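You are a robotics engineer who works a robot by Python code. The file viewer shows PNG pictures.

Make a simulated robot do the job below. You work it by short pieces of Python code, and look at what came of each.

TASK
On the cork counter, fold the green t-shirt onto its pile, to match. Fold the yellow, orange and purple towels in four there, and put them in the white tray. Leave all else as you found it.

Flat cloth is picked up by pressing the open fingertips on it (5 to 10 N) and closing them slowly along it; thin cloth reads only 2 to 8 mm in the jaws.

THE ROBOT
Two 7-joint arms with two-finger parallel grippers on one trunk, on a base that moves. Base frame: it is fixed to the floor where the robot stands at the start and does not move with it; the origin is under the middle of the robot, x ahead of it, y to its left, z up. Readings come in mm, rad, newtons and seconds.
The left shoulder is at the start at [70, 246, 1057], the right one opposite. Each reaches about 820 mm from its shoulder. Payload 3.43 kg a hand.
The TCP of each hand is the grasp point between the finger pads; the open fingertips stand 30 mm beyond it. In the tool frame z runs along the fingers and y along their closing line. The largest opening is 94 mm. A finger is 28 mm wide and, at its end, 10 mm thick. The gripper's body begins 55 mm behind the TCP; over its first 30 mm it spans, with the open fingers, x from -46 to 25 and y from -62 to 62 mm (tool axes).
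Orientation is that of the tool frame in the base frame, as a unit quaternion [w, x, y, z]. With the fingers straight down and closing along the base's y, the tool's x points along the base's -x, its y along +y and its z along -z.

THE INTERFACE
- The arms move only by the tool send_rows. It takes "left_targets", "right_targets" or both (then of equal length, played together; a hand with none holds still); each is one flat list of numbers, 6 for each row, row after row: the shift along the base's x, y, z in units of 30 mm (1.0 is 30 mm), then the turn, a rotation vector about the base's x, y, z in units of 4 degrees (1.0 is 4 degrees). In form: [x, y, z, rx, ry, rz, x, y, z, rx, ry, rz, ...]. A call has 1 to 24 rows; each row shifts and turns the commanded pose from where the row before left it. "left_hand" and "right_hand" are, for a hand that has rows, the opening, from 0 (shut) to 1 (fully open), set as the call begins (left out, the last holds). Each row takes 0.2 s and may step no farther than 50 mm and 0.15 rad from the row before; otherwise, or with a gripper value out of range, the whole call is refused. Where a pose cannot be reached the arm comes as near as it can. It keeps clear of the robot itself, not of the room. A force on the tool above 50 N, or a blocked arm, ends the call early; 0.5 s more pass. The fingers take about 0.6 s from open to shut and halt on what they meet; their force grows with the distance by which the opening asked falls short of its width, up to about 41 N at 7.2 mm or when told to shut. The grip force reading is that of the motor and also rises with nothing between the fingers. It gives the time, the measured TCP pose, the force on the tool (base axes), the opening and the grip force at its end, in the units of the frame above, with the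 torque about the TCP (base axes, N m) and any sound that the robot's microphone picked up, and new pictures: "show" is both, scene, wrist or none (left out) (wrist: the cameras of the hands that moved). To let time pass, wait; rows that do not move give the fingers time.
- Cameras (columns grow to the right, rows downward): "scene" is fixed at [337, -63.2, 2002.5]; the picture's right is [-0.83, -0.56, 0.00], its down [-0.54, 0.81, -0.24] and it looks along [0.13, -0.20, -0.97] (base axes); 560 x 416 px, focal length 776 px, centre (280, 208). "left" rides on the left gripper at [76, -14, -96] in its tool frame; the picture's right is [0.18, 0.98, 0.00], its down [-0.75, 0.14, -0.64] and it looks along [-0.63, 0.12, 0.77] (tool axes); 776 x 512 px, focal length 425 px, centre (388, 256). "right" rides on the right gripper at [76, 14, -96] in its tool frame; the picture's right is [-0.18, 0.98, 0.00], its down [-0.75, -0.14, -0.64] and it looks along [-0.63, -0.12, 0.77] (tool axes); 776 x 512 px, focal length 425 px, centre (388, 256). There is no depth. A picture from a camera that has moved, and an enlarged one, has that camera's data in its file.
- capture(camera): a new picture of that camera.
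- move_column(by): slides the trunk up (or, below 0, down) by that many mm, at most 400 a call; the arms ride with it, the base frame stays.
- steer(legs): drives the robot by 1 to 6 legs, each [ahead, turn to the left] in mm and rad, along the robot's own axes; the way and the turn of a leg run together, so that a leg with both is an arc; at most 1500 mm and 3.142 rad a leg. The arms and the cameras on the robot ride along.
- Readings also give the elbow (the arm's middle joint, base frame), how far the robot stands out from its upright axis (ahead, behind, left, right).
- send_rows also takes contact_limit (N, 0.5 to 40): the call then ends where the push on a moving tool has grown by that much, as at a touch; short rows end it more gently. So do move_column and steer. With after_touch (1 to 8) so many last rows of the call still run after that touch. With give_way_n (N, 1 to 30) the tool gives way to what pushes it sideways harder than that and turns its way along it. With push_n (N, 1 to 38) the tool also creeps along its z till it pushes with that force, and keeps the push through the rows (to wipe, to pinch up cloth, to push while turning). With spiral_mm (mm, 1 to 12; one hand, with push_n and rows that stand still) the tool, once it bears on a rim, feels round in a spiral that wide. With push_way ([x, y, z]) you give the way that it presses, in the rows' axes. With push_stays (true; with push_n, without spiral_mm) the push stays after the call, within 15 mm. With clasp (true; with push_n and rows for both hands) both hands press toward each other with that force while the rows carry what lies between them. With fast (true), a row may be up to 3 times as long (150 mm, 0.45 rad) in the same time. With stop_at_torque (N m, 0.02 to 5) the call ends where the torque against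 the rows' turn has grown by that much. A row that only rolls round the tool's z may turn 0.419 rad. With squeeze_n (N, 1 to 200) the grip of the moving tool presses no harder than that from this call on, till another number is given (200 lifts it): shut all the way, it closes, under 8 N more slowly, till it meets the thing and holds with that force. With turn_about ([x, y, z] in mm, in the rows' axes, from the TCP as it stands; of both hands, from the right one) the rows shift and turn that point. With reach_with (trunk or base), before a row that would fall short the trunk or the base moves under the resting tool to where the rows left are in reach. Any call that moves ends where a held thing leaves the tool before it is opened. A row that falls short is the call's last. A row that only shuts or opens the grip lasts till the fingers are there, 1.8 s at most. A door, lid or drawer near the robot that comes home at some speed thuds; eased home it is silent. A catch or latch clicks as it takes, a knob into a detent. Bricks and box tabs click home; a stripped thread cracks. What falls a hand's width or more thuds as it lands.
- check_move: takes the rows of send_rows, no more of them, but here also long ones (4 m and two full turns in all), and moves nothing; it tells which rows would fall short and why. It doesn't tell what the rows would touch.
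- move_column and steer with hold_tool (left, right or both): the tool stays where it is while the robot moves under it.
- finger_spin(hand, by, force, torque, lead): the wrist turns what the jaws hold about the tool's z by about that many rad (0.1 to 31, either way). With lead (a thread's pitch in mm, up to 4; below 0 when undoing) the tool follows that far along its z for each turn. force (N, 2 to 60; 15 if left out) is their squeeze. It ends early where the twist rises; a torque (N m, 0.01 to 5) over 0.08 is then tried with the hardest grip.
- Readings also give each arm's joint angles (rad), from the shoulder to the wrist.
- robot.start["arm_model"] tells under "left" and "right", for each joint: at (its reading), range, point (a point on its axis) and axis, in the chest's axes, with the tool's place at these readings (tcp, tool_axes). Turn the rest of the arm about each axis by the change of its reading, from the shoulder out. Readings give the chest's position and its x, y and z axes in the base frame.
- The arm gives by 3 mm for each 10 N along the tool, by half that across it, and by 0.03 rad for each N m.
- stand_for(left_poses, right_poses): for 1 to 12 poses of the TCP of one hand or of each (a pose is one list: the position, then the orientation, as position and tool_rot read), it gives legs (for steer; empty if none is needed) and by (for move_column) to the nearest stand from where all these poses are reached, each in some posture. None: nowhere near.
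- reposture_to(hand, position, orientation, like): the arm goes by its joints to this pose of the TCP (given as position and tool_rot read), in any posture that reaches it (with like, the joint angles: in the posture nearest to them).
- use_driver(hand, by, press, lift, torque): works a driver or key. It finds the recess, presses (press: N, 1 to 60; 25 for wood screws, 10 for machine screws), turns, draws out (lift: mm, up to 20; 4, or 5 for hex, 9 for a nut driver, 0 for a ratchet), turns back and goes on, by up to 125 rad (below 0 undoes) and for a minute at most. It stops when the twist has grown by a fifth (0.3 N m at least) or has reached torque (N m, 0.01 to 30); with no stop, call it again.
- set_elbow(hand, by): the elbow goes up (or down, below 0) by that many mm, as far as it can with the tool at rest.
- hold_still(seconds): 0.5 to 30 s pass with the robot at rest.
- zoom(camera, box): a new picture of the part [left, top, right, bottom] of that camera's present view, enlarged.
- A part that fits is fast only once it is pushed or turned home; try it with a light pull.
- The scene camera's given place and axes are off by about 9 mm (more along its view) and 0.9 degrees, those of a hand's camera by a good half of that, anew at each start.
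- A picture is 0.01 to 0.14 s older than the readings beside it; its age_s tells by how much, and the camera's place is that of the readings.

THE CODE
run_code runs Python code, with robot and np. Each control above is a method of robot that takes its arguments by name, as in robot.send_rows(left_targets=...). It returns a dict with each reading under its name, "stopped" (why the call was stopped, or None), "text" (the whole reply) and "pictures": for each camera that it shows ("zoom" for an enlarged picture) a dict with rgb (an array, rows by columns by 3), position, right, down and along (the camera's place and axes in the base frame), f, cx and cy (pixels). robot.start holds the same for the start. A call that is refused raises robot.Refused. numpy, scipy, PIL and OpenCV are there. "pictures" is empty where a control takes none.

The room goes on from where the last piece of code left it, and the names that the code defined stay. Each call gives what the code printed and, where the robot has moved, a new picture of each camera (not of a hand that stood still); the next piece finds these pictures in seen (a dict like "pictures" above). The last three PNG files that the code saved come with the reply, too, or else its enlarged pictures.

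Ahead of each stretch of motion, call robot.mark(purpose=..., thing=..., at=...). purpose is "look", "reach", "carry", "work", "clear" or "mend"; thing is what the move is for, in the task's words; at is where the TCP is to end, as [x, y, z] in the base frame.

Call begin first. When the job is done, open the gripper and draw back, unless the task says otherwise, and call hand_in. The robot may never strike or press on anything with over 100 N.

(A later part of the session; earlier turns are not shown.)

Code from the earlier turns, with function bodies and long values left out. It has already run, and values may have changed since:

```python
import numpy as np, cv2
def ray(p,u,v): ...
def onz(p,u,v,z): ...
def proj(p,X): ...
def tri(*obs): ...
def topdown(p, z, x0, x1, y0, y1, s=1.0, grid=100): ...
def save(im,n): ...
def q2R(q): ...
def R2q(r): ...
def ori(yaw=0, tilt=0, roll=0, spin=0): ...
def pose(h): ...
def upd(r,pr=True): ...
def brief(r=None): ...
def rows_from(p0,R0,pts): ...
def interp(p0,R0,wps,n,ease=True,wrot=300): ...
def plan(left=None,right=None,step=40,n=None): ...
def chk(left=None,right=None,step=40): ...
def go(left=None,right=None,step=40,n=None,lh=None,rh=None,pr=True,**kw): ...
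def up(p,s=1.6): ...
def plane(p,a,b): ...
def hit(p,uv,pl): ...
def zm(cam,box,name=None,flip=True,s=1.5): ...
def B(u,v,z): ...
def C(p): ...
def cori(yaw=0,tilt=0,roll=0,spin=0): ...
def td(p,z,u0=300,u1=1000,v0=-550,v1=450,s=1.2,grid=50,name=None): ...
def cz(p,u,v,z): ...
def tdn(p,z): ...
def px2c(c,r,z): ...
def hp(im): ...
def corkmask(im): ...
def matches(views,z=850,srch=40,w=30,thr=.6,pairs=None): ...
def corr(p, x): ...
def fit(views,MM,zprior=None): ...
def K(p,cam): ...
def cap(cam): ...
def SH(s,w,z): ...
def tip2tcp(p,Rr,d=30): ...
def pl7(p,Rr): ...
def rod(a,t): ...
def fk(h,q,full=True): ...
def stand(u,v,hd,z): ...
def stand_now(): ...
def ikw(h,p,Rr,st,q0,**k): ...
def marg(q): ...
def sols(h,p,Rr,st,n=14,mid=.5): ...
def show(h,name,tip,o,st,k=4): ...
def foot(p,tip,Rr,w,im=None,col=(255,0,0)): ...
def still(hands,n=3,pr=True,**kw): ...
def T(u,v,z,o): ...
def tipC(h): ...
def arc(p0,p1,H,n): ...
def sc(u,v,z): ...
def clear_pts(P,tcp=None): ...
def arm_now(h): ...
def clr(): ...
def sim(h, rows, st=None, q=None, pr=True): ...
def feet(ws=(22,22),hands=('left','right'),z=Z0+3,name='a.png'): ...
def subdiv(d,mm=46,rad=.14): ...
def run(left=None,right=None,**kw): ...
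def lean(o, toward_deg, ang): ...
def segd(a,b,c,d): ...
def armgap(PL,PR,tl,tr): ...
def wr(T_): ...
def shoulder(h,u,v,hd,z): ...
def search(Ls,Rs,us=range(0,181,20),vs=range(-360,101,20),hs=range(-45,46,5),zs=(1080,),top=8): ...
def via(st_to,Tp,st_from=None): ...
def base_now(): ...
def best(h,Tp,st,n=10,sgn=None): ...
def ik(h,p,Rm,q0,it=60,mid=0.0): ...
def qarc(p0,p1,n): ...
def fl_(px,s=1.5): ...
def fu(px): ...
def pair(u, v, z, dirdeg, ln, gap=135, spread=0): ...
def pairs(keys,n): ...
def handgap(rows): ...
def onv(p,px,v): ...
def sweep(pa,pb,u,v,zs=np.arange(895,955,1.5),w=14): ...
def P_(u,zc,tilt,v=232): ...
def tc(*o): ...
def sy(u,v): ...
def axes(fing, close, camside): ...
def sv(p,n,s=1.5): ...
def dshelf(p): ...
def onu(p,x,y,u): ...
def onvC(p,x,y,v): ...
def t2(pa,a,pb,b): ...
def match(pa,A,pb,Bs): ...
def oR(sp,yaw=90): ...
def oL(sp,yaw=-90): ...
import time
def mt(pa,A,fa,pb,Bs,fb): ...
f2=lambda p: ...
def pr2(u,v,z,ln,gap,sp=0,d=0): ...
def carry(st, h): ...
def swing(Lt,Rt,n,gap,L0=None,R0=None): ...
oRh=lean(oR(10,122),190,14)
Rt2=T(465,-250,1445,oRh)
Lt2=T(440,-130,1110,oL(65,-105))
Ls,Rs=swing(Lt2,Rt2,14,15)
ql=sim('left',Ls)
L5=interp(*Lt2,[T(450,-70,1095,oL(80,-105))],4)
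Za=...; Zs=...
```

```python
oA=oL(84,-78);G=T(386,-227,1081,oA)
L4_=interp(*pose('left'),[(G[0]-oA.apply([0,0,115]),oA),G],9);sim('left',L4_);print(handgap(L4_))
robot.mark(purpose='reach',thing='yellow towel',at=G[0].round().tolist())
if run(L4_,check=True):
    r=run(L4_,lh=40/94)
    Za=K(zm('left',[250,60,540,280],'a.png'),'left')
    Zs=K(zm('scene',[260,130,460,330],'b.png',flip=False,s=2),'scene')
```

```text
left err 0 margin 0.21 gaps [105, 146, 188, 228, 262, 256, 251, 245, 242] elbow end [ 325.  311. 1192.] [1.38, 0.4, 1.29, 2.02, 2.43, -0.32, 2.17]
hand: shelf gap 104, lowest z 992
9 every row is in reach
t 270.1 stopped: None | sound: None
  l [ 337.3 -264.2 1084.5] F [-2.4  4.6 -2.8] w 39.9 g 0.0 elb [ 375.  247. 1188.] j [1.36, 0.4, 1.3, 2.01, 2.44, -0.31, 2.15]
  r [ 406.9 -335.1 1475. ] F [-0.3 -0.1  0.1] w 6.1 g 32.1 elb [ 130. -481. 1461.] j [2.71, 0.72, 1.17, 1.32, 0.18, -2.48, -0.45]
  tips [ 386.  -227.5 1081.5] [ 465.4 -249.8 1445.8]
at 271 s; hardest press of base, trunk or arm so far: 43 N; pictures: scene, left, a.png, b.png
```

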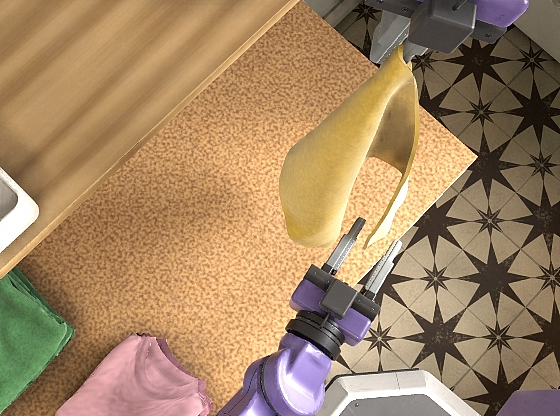

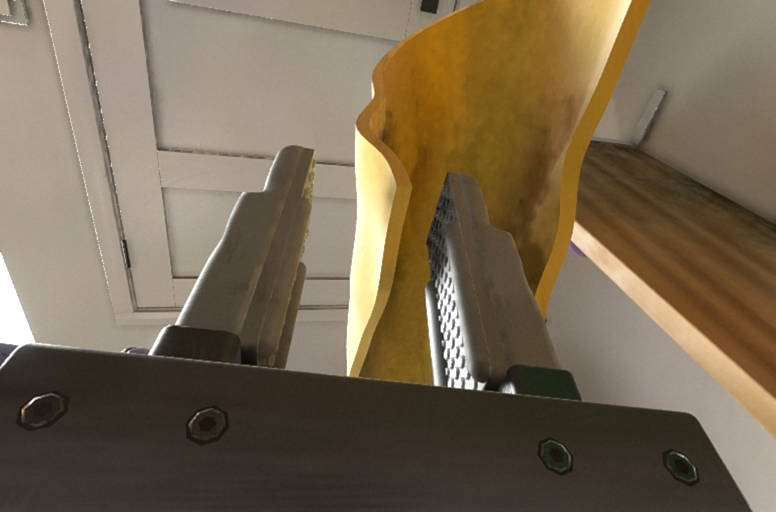

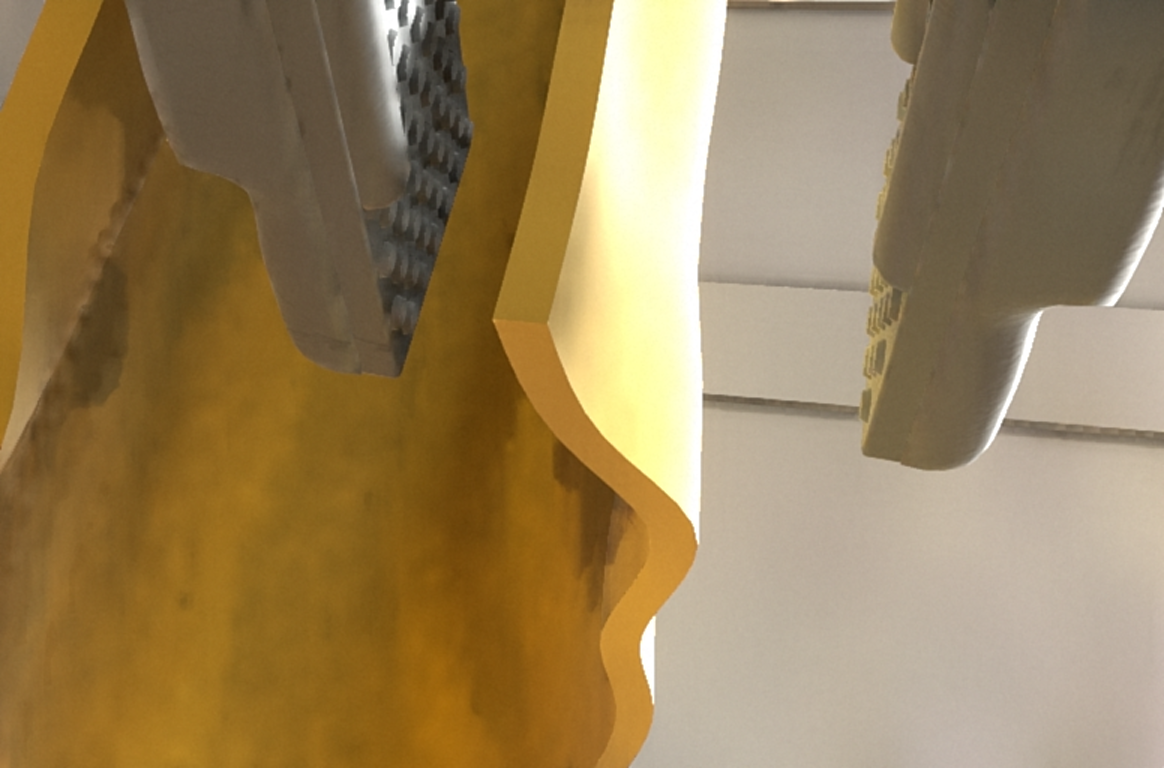

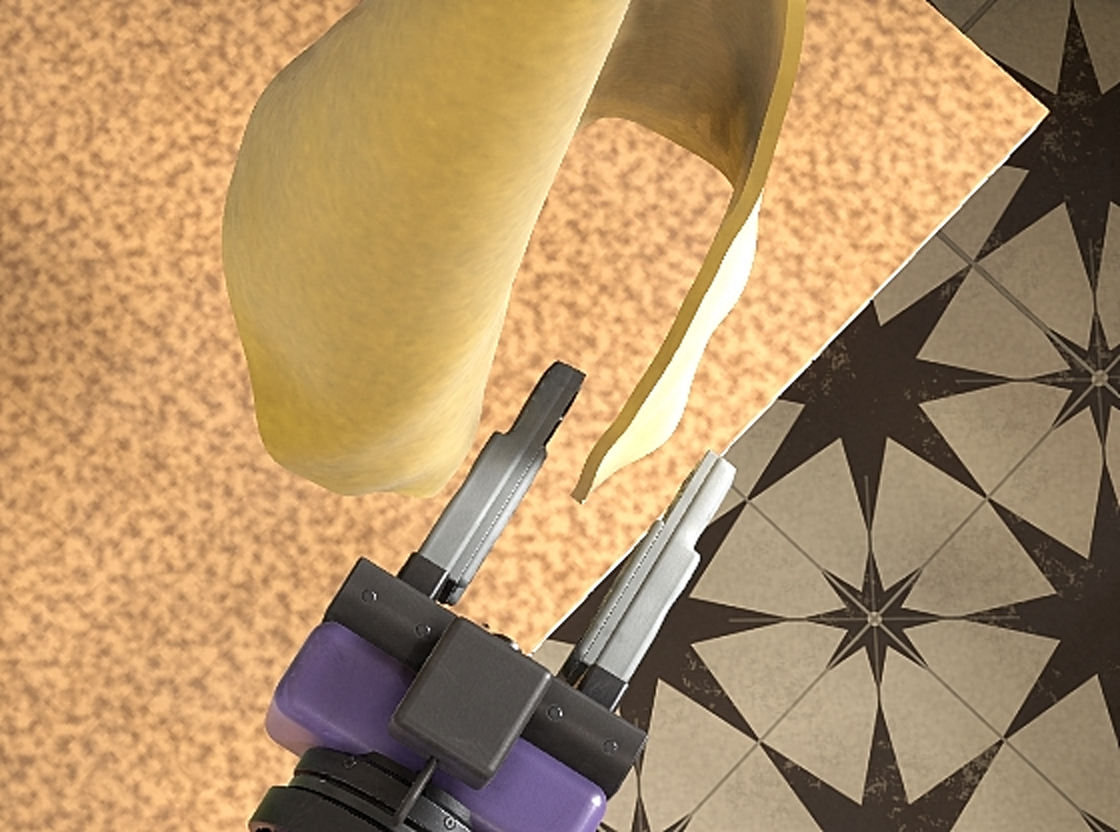

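```python
r=still(['left'],3,left_hand=0,squeeze_n=32)
Lt,Rt=pr2(430,-205,1200,10,390,3)
Ls,Rs=swing(Lt,Rt,16,8);ql=sim('left',Ls);qr=sim('right',Rs);run(Ls,Rs,check=True)
```

```text
t 273.2 stopped: None | sound: None
  l [ 337.6 -264.1 1084.7] F [-2.3  3.7 -2.5] w 3.0 g 41.1 elb [ 375.  247. 1188.] j [1.36, 0.41, 1.3, 2.01, 2.44, -0.31, 2.14]
  r [ 406.8 -335.1 1475. ] F [-0.4 -0.1  0.4] w 6.1 g 32.3 elb [ 130. -481. 1461.] j [2.71, 0.72, 1.17, 1.32, 0.18, -2.48, -0.45]
left err 0 margin 0.22 gaps [242, 241, 238, 235, 231, 226, 222, 218, 215, 211, 210, 210, 213, 217, 223, 227] elbow end [ 192.  255. 1508.] [2.72, 0.22, 0.9, 1.86, 2.17, 1.27, 2.21]
right err 0 margin 0.25 gaps [144, 148, 153, 159, 166, 173, 182, 191, 201, 212, 223, 234, 246, 239, 231, 227] elbow end [ 139. -573. 1265.] [2.69, 1.58, 0.97, 2.11, -0.49, -2.34, -0.07]
16 every row is in reach
at 273 s; hardest press of base, trunk or arm so far: 43 N; pictures: scene, left
```

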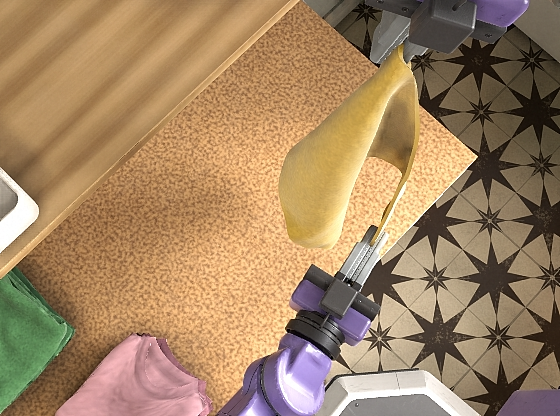

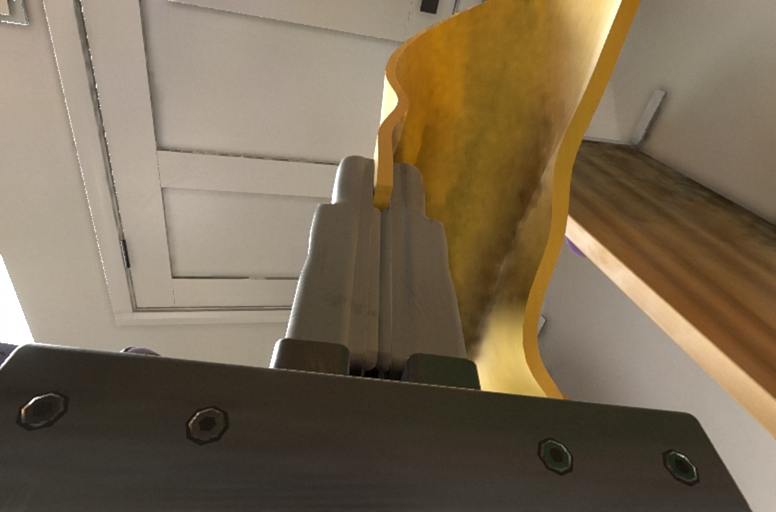

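```python
robot.mark(purpose='work',thing='yellow towel',at=Lt[0].round().tolist())
r=run(Ls,Rs);clr();time.sleep(1.5)
Zs=K(zm('scene',[170,40,520,340],'b.png',flip=False,s=2),'scene')
```

```text
t 277.2 stopped: None | sound: None
  l [ 415.8  -86.3 1229.5] F [ 0.   0.5 -1. ] w 3.0 g 41.4 elb [ 235.  217. 1507.] j [2.72, 0.22, 0.9, 1.86, 2.17, 1.26, 2.21]
  r [ 344.4 -472.6 1229.2] F [ 0.  -0.5  0.4] w 6.1 g 32.3 elb [  33. -589. 1266.] j [2.68, 1.58, 0.98, 2.11, -0.5, -2.34, -0.07]
  tips [ 429.8  -10.8 1200. ] [ 430.  -400.5 1199.7]
   left elbow [ 191.  256. 1507.] wrist [ 391.    2. 1416.] shelf gap [405. 266. 228.]
   right elbow [ 139. -573. 1266.] wrist [ 392. -411. 1416.] shelf gap [441. 266. 228.]
at 279 s; hardest press of base, trunk or arm so far: 43 N; pictures: scene, right, left, b.png
```

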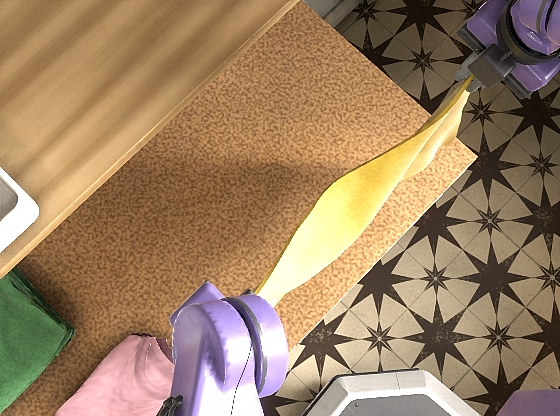

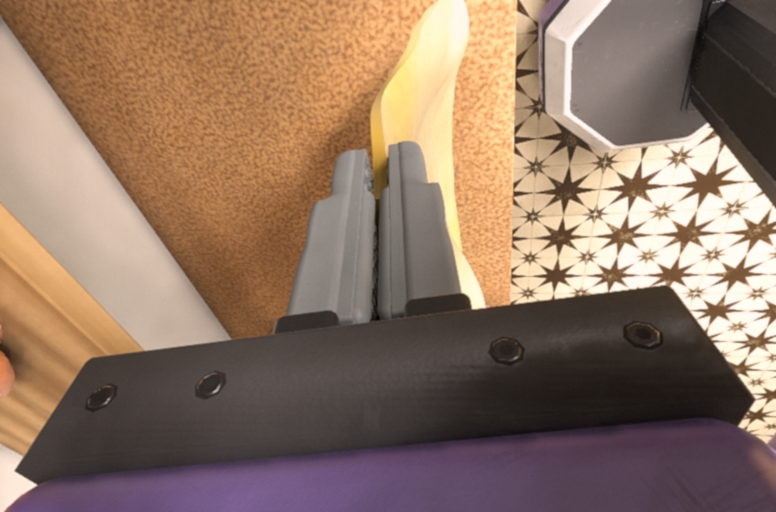

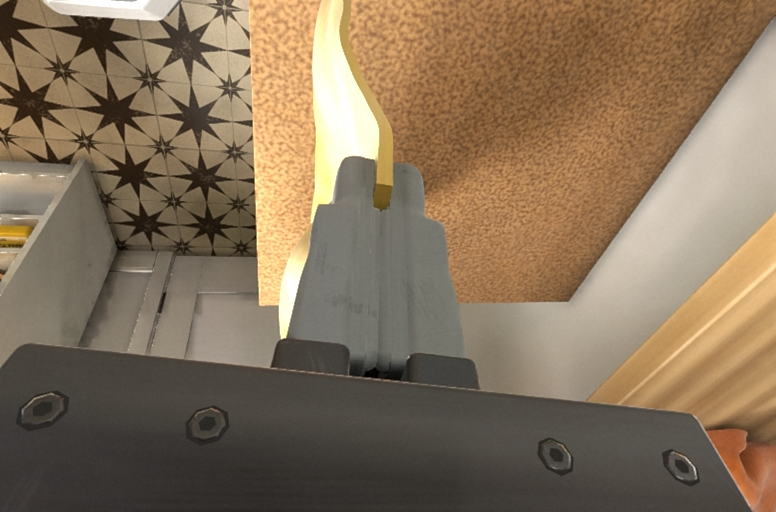

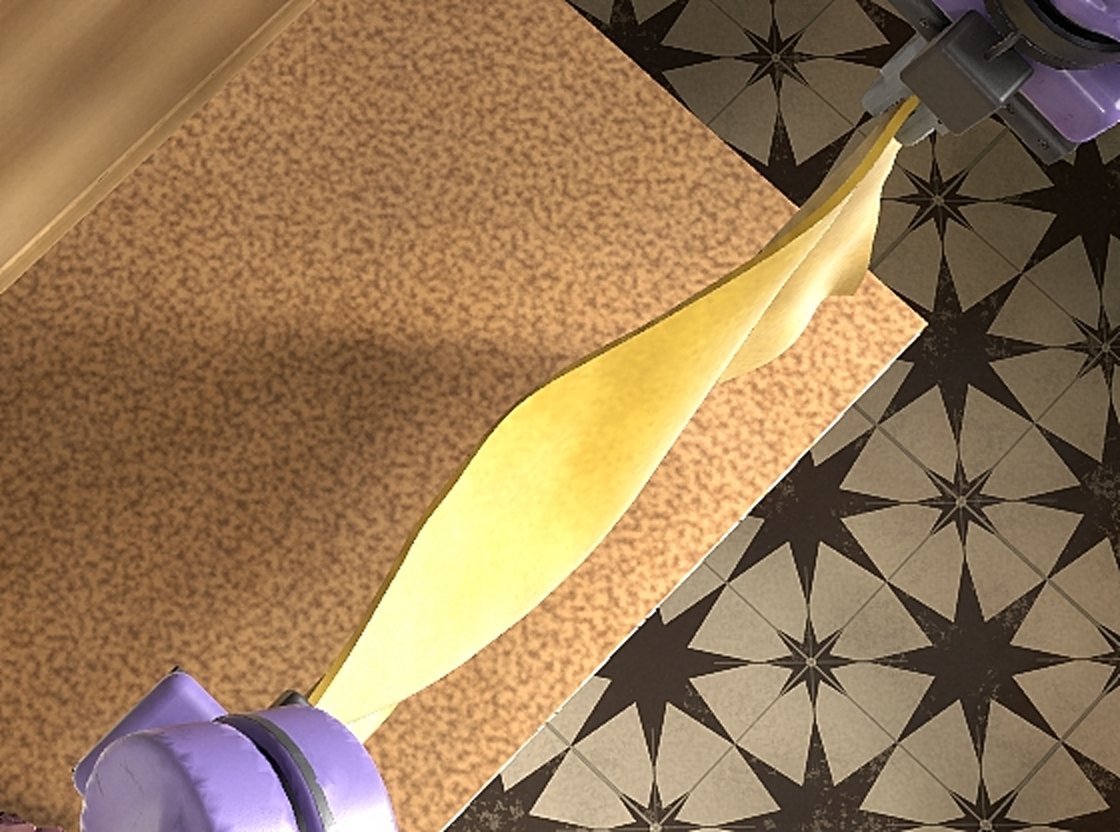

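```python
for v in (-400,-410,-420): print(onvC(Zs,853/2,293/2,v).round())
for z in (1226,1205):
    P=np.array([cz(Zs,x/2,y/2,z) for x,y in ((915,100),(830,205),(690,300),(520,402),(420,530),(315,695))]);print(z,P[:,:2].round().tolist(),np.linalg.norm(np.diff(P,axis=0),axis=1).sum())
g=397
keys=[(430,-205,1200,0,10,390,3),(392,-205,1150,0,10,g,0),(410,-205,1110,0,14,g,0),(470,-205,1060,0,22,g,0),(560,-205,1000,0,33,g,0),(650,-205,955,0,40,g,0)]
Lf,Rf=pairs(keys,14);ql=sim('left',Lf);qr=sim('right',Rf);run(Lf,Rf,check=True)
k2=[keys[-1],(578,-205,981,0,38,g,0),(520,-205,965,0,38,g,0),(468,-205,885,0,40,g,0)]
L2_,R2_=pairs(k2,9);sim('left',L2_,q=ql);sim('right',R2_,q=qr);run(Lf+L2_,Rf+R2_,check=True)
```

```text
[ 400. -400. 1014.]
[ 402. -410.  989.]
[ 404. -420.  964.]
1226 [[423.0, -392.0], [418.0, -336.0], [430.0, -269.0], [449.0, -194.0], [442.0, -132.0], [426.0, -61.0]] 336.88564988183623
1205 [[425.0, -402.0], [420.0, -345.0], [433.0, -276.0], [452.0, -199.0], [444.0, -136.0], [428.0, -62.0]] 345.8837160984182
left err 231 margin 0.0 gaps [229, 234, 230, 218, 200, 183, 167, 150, 134, 114, 82, 55, 42, 43] elbow end [ 299.  109. 1388.] [2.21, -0.4, -0.01, 1.5, 2.71, -0.01, 2.71]
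right err 0 margin 0.16 gaps [229, 234, 230, 218, 199, 183, 167, 150, 134, 120, 106, 93, 85, 82] elbow end [ 258. -518. 1316.] [2.14, 1.04, 0.45, 1.74, -2.06, -0.53, -0.22]
14 every row is in reach
left err 346 margin 0.0 gaps [45, 53, 71, 95, 122, 138, 156, 204, 264] elbow end [ 46. 159. 965.] [-0.14, -0.09, 2.47, 2.0, 2.86, -1.56, -0.59]
right err 0 margin 0.27 gaps [89, 102, 119, 146, 174, 201, 227, 254, 269] elbow end [  22. -531. 1114.] [2.4, 2.19, 0.27, 2.24, -2.41, -0.99, -0.67]
23 every row is in reach
at 283 s; hardest press of base, trunk or arm so far: 43 N; pictures: scene
```

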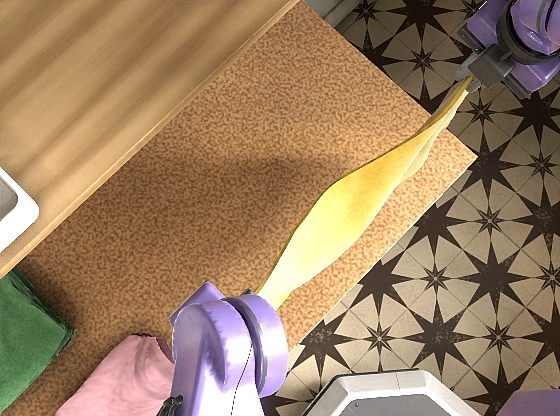

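```python
keys=[(430,-205,1200,0,10,390,3),(405,-205,1140,0,10,g,0),(420,-205,1095,0,13,g,0),(475,-205,1045,0,20,g,0),(560,-205,992,0,30,g,0),(645,-205,950,0,36,g,0)]
Lf,Rf=pairs(keys,13)
robot.mark(purpose='work',thing='yellow towel',at=Lf[-1][0].round().tolist())
if run(Lf,Rf,check=True):
    r=run(Lf,Rf);clr()
    S=cap('scene');td(S,864,340,760,-480,80,2,50,'a.png')
```

```text
13 every row is in reach
t 287.6 stopped: None | sound: None
  l [ 615.7 -119.5  973.9] F [-1.2  0.4 -1.3] w 3.0 g 40.7 elb [ 379.  206. 1183.] j [1.33, 0.27, 1.52, 1.39, 0.37, 1.38, 2.42]
  r [ 543.2 -511.4  974.4] F [ 0.  -0.3  0.2] w 6.3 g 26.6 elb [ 161. -556. 1314.] j [2.12, 1.04, 0.49, 1.71, -1.86, -0.56, -0.38]
  tips [644.7  -5.2 949.6] [ 645.  -403.7  950.2]
   left elbow [ 335.  272. 1183.] wrist [ 516.   -5. 1129.] shelf gap [242.  76.  76.]
   right elbow [ 259. -518. 1314.] wrist [ 515. -404. 1128.] shelf gap [332.  77.  77.]
at 288 s; hardest press of base, trunk or arm so far: 43 N; pictures: scene, right, left, a.png
```

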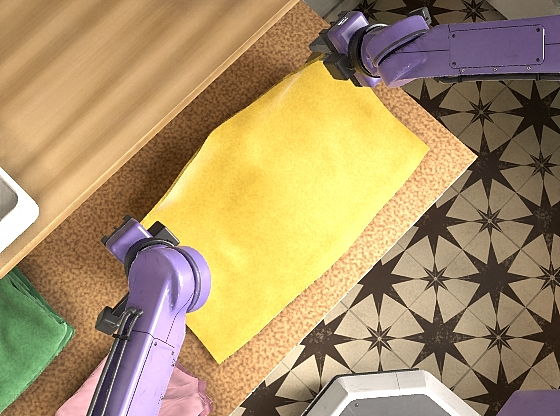

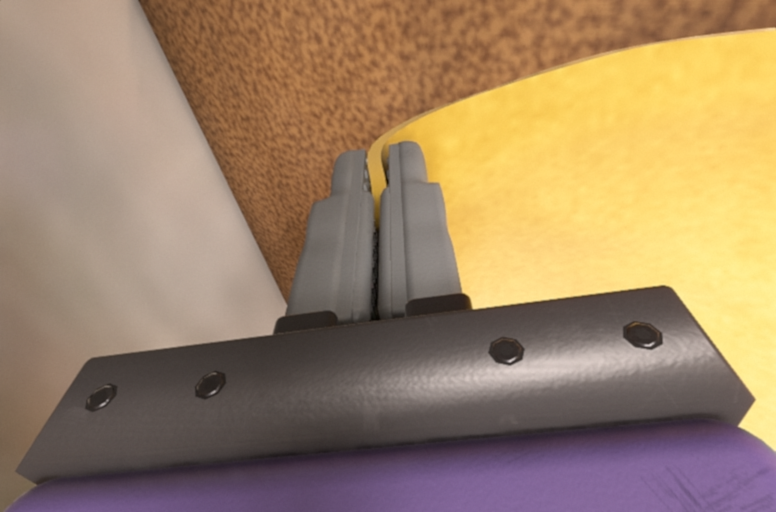

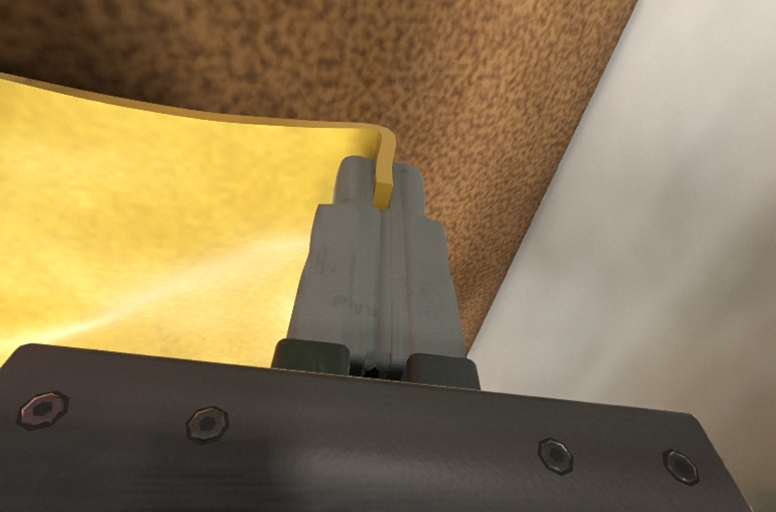

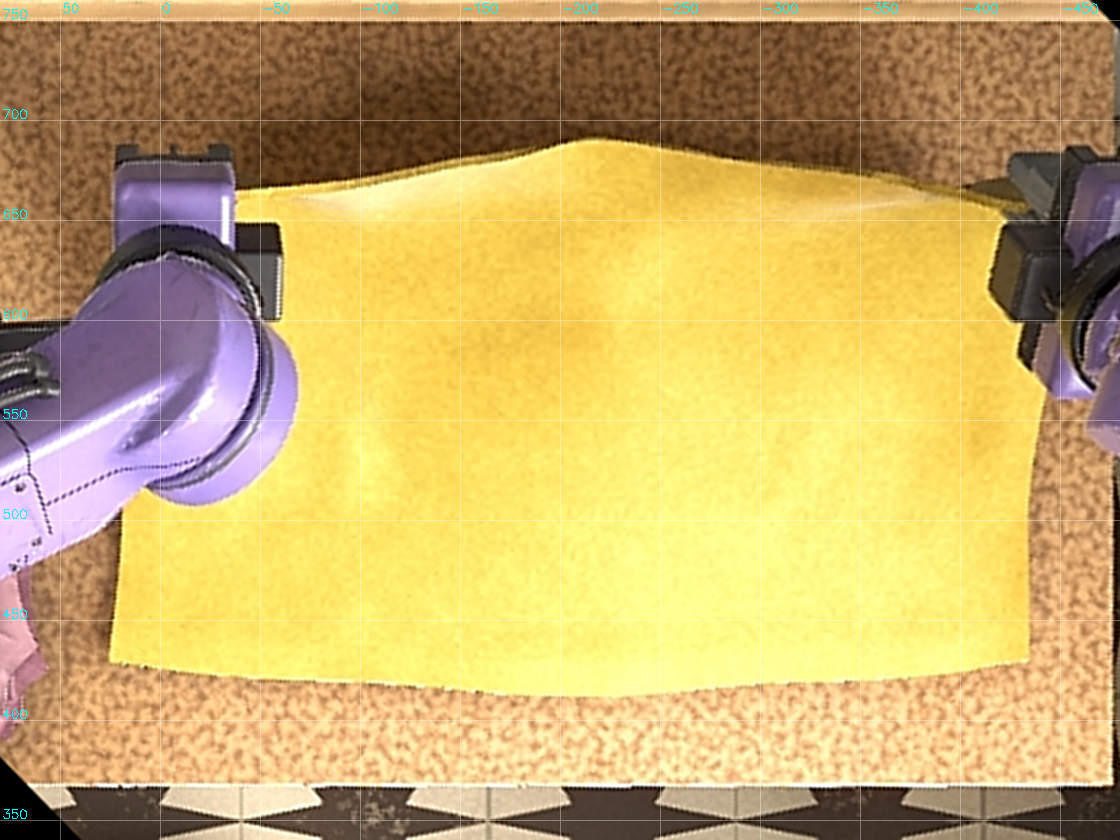

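```python
k2=[(645,-204.5,950,0,36,398,0),(595,-204.5,970,0,37,402,0),(540,-204.5,962,0,38,407,0),(495,-204.5,932,0,40,410,0),(474,-204.5,905,0,42,411,0)]
L2_,R2_=pairs(k2,8);sim('left',L2_);sim('right',R2_);print(handgap(L2_))
robot.mark(purpose='work',thing='yellow towel',at=pr2(458,-204.5,884,42,411)[0][0].round().tolist())
if run(L2_,R2_,check=True):
    r=run(L2_,R2_)
    S=cap('scene');td(S,866,340,700,-480,80,2,50,'a.png')
```

```text
left err 0 margin 0.25 gaps [85, 102, 125, 153, 183, 213, 243, 260] elbow end [ 303.  327. 1147.] [1.2, 0.46, 1.34, 2.02, -0.18, 1.72, 2.75]
right err 0 margin 0.25 gaps [85, 102, 125, 153, 183, 213, 243, 260] elbow end [  30. -547. 1144.] [2.29, 2.09, 0.36, 2.26, -2.42, -0.92, -0.59]
hand: shelf gap 78, lowest z 926
8 every row is in reach
t 289.7 stopped: None | sound: None
  l [446.2 -82.6 926.7] F [-0.3  1.7 -1.5] w 3.0 g 41.2 elb [ 357.  265. 1145.] j [1.19, 0.46, 1.34, 2.02, -0.2, 1.73, 2.75]
  r [ 371.2 -486.4  927.3] F [ 0.2 -0.6  1.1] w 6.3 g 26.0 elb [ -66. -550. 1155.] j [2.25, 2.04, 0.39, 2.26, -2.44, -0.89, -0.55]
  tips [473.9   0.2 904.4] [ 473.6 -410.6  905. ]
at 290 s; hardest press of base, trunk or arm so far: 43 N; pictures: scene, right, left, a.png
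```

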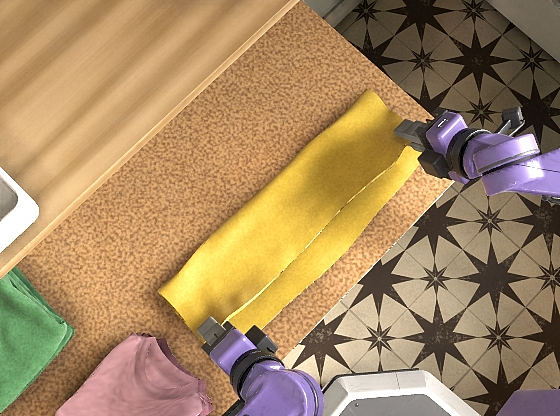

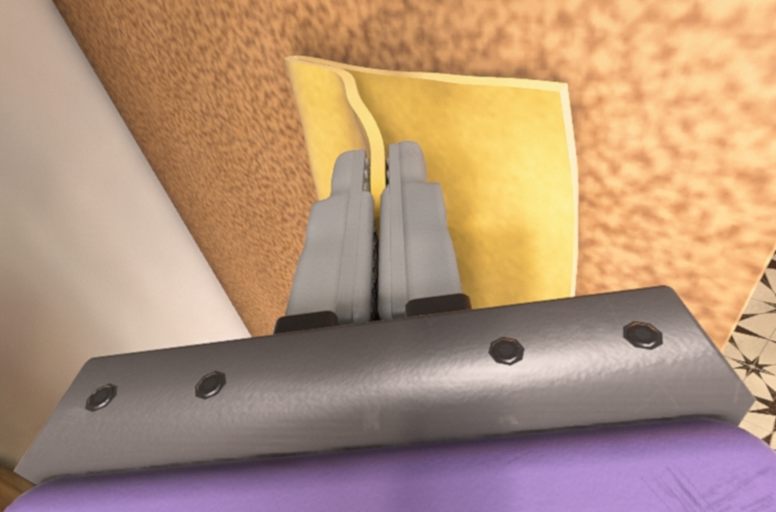

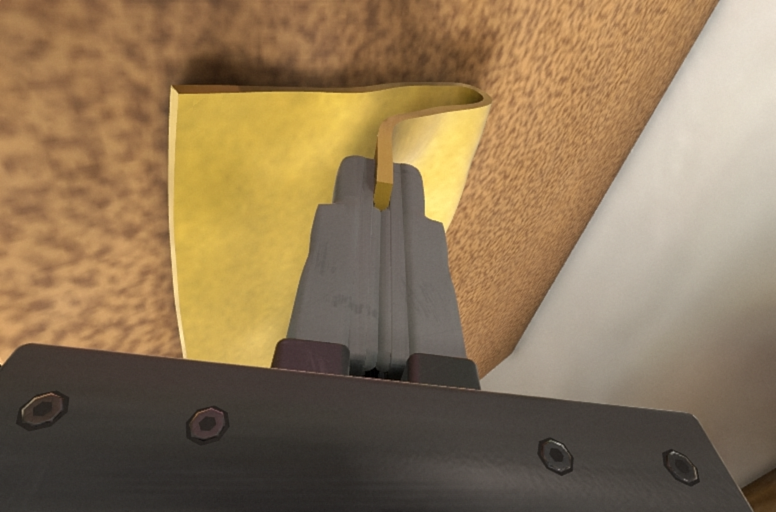

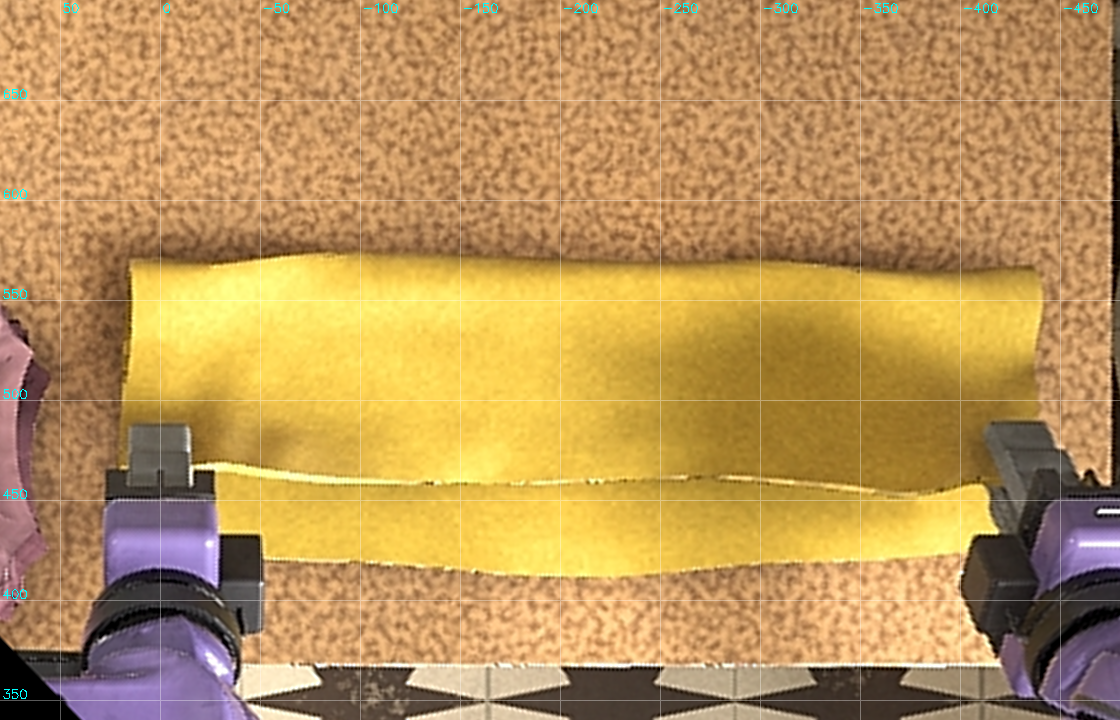

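```python
k3=[(474,-204.5,905,0,42,411,0),(458,-204.5,892,0,44,413,0),(451,-204.5,883,0,45,414,0)]
L3_,R3_=pairs(k3,3)
r=run(L3_,R3_)
def back(h,d,up_=0):
    p,o=pose(h);return (p-o.apply([0,0,d])+[0,0,up_],o)
robot.mark(purpose='clear',thing='yellow towel',at=back('right',45,8)[0].round().tolist())
still(['left','right'],1,left_hand=17/94,right_hand=17/94,pr=False)
Rb=back('right',45,8);Lb=back('left',45,8)
for yaw in (0,180):
    print('yaw',yaw)
    o0=lean(cori(yaw),-90,5)
    R4=interp(*pose('right'),[Rb,T(480,-418,945,o0)],10);q=sim('right',R4);print(handgap(R4))
    kk=[T(497,-415,864,o0),T(497,-380,960,cori(yaw)),T(497,-205,1060,lean(cori(yaw),90,15)),T(497,-60,1000,lean(cori(yaw),90,28)),T(497,-10,895,lean(cori(yaw),90,35))]
    R5=interp(*R4[-1],kk,22);q=sim('right',R5,q=q);print(handgap(R5))
```

```text
t 294.2 stopped: None | sound: None
  l [423.4 -75.9 904.3] F [-0.3  1.4 -0.8] w 3.0 g 40.6 elb [ 344.  270. 1120.] j [1.09, 0.47, 1.31, 2.05, -0.38, 1.77, 2.77]
  r [ 347.9 -482.5  903.9] F [ 0.3 -0.6  1.2] w 6.5 g 26.2 elb [ -97. -527. 1138.] j [2.2, 2.18, 0.35, 2.27, -2.63, -0.79, -0.57]
  tips [451.4   2.5 883.1] [ 451.2 -411.1  882.7]
yaw 0
right err 0 margin 0.07 gaps [305, 293, 270, 246, 221, 195, 167, 139, 114, 101] elbow end [ 206. -544. 1327.] [2.49, 1.18, 0.22, 1.85, -0.96, -1.18, 0.75]
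hand: shelf gap 131, lowest z 925
right err 0 margin 0.12 gaps [100, 105, 115, 100, 88, 83, 83, 83, 83, 85, 85, 85, 85, 85, 85, 83, 83, 83, 85, 94, 110, 120] elbow end [ 351. -161. 1196.] [1.41, -0.28, 1.15, 0.82, -0.88, -2.2, 1.98]
hand: shelf gap 88, lowest z 929
yaw 180
right err 0 margin 0.1 gaps [305, 295, 274, 250, 226, 201, 173, 143, 115, 101] elbow end [ 181. -564. 1248.] [1.67, 1.44, 1.22, 1.85, -1.11, -1.52, -2.23]
hand: shelf gap 101, lowest z 925
right err 0 margin 0.13 gaps [100, 104, 115, 100, 88, 83, 82, 82, 83, 84, 84, 85, 85, 84, 84, 83, 83, 83, 85, 94, 110, 120] elbow end [ 351. -164. 1190.] [1.38, -0.27, 1.2, 0.82, -0.92, -2.23, -1.14]
hand: shelf gap 34, lowest z 929
at 295 s; hardest press of base, trunk or arm so far: 43 N; pictures: scene, right, left
```

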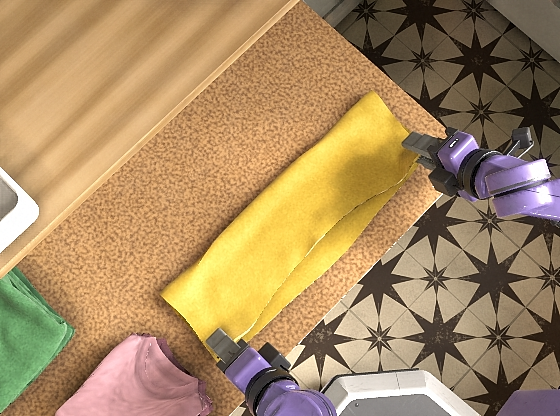

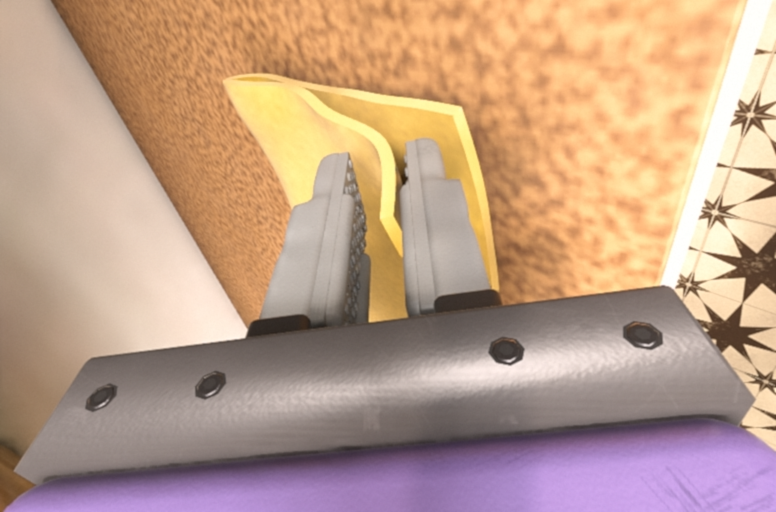

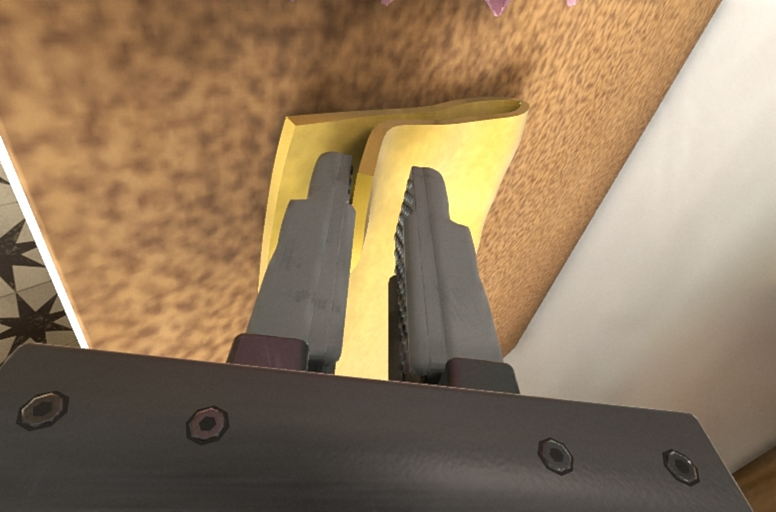

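```python
o0=lean(cori(0),-90,5)
r=run(interp(*pose('left'),[Lb],2),interp(*pose('right'),[Rb],2),pr=False)
R4=interp(*pose('right'),[T(470,-418,945,o0)],12)
L4=interp(*pose('left'),[T(405,40,985,lean(cori(-85),180,30)),T(430,270,1060,lean(cori(-75),170,12))],12)
sim('left',L4);sim('right',R4)
robot.mark(purpose='reach',thing='yellow towel',at=T(497,-415,863,o0)[0].round().tolist())
if run(L4,R4,check=True):
    r=run(L4,R4,rh=56/94)
    S=cap('scene');td(S,868,340,700,-480,80,2,50,'a.png')
    Rp=K(zm('right',[150,0,630,320],'b.png'),'right')
```

```text
left err 0 margin 0.1 gaps [283, 282, 267, 256, 246, 236, 226, 217, 208, 199, 190, 186] elbow end [ 126.  489. 1236.] [1.25, 1.37, 1.98, 2.22, 0.88, 1.83, 2.03]
right err 0 margin 0.07 gaps [299, 283, 267, 250, 232, 215, 196, 176, 156, 137, 120, 111] elbow end [ 191. -555. 1309.] [2.51, 1.27, 0.24, 1.9, -1.02, -1.26, 0.81]
22 every row is in reach
t 301.7 stopped: None | sound: None
  l [ 465.2  188.9 1089.8] F [-0.4 -0.4 -0.4] w 16.9 g 0.0 elb [ 212.1  458.  1240. ] j [1.28, 1.37, 1.95, 2.22, 0.9, 1.81, 2.03]
  r [ 384.5 -498.6  974.6] F [-0.3  0.2  0.5] w 56.4 g 0.0 elb [  83. -582. 1300.] j [2.47, 1.31, 0.31, 1.9, -1.04, -1.3, 0.83]
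  tips [ 429.2  269.2 1060.5] [ 468.9 -417.7  944.7]
at 302 s; hardest press of base, trunk or arm so far: 43 N; pictures: scene, right, left, a.png, b.png
```

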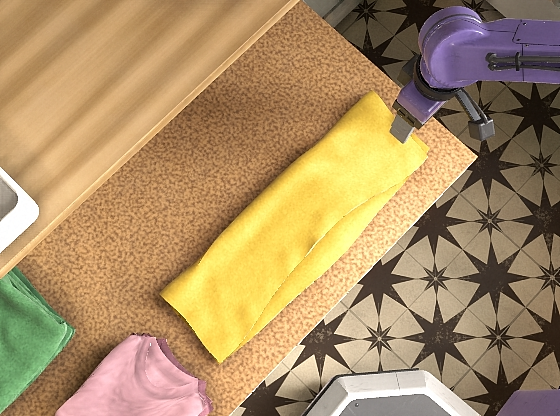

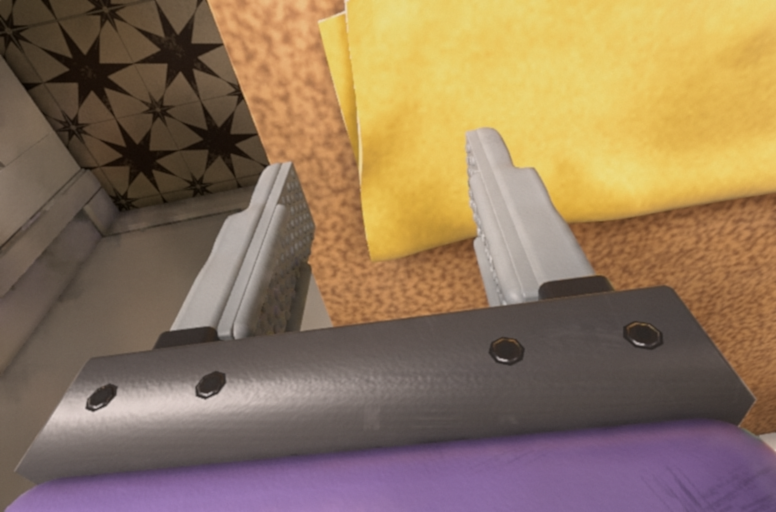

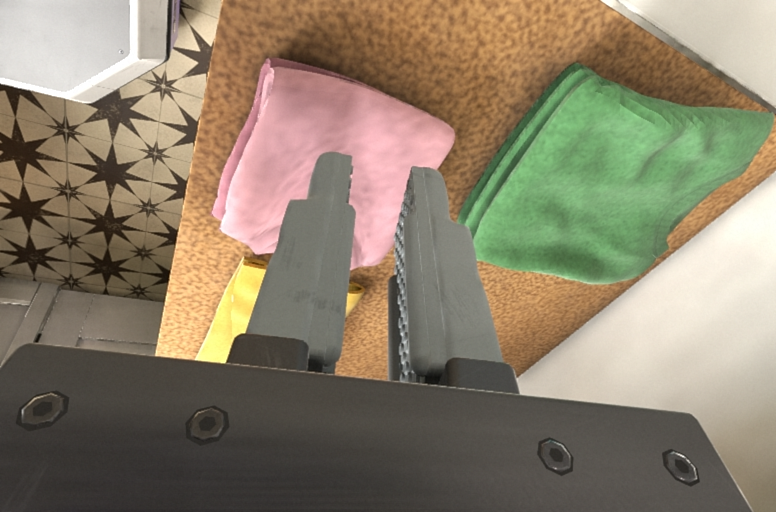

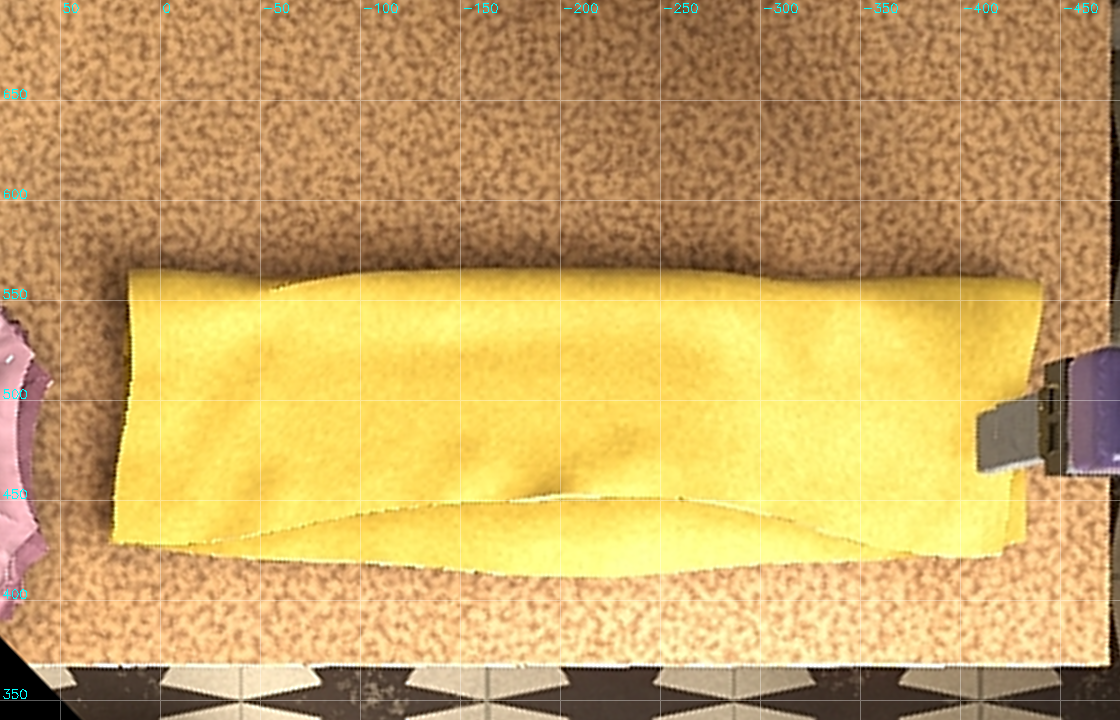

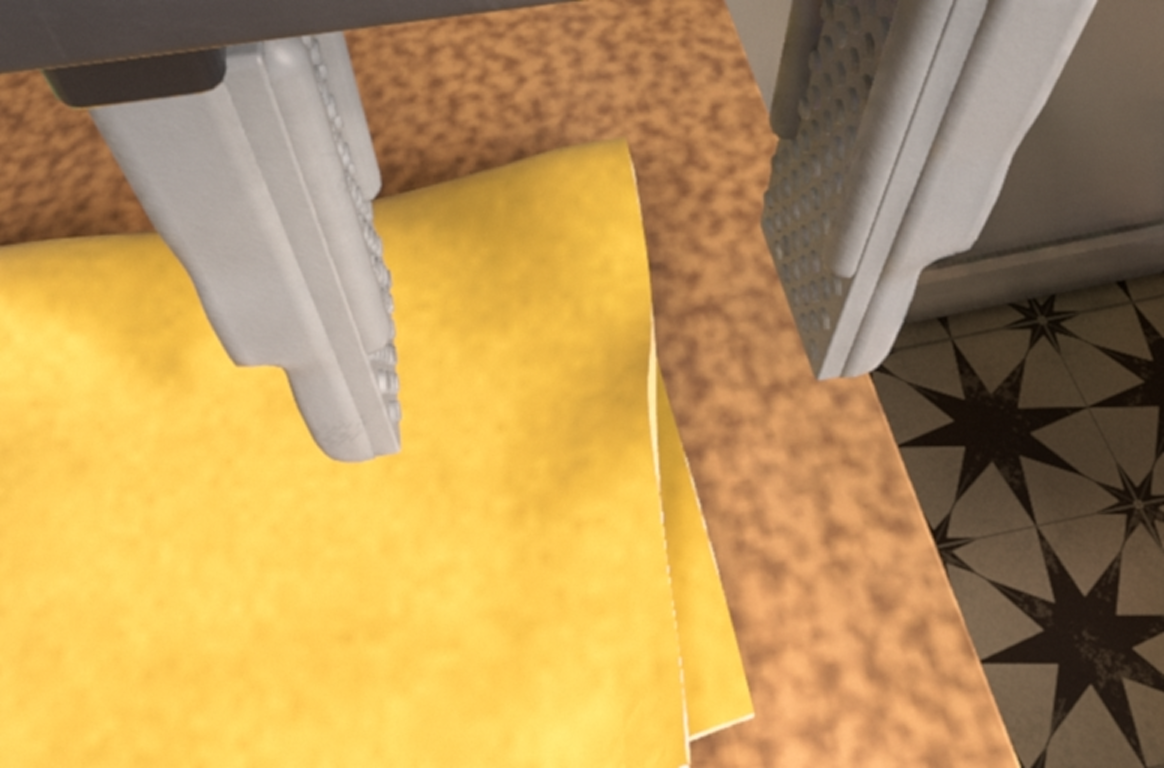

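```python
o1=cori(0)
R6=interp(*pose('right'),[T(470,-260,915,o1),T(470,-212,890,o1),T(470,-210,867,o1)],9);sim('right',R6)
robot.mark(purpose='work',thing='yellow towel',at=T(434,-210,867,o1)[0].round().tolist())
if run(None,R6,check=True):
    r=run(None,R6)
    r=run(None,interp(*pose('right'),[T(452,-210,867,o1)],3))
    Rp=K(zm('right',[150,0,630,320],'b.png'),'right')
    S=cap('scene');td(S,868,340,700,-480,80,2,50,'a.png')
```

```text
right err 0 margin 0.53 gaps [112, 112, 113, 114, 115, 117, 121, 128, 136] elbow end [ 347. -410. 1327.] [1.96, 0.57, 0.58, 1.88, -1.18, -0.88, 1.38]
9 every row is in reach
t 304.1 stopped: None | sound: None
  l [ 464.6  189.1 1090. ] F [ 0.   0.2 -0.4] w 16.9 g 0.1 elb [ 212.  458. 1239.] j [1.28, 1.37, 1.95, 2.22, 0.9, 1.81, 2.03]
  r [ 424.2 -291.6  898.2] F [ 0.4 -1.1  3.9] w 56.2 g 0.0 elb [ 266. -466. 1328.] j [1.97, 0.56, 0.58, 1.88, -1.18, -0.88, 1.38]
  tips [ 428.5  269.3 1060.7] [ 470.4 -209.4  868.2]
t 305.2 stopped: None | sound: None
  l [ 465.5  189.4 1089.6] F [-0.1  0.2 -0.2] w 16.9 g 0.0 elb [ 212.  458. 1239.] j [1.28, 1.37, 1.95, 2.22, 0.9, 1.81, 2.03]
  r [ 408.3 -289.   897.6] F [ 4.5 -0.2  6.2] w 56.2 g 0.1 elb [ 263. -467. 1335.] j [2.0, 0.56, 0.55, 1.95, -1.24, -0.84, 1.44]
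  tips [ 429.4  269.8 1060.3] [ 454.4 -209.7  867.6]
at 305 s; hardest press of base, trunk or arm so far: 43 N; pictures: scene, right, b.png, a.png
```

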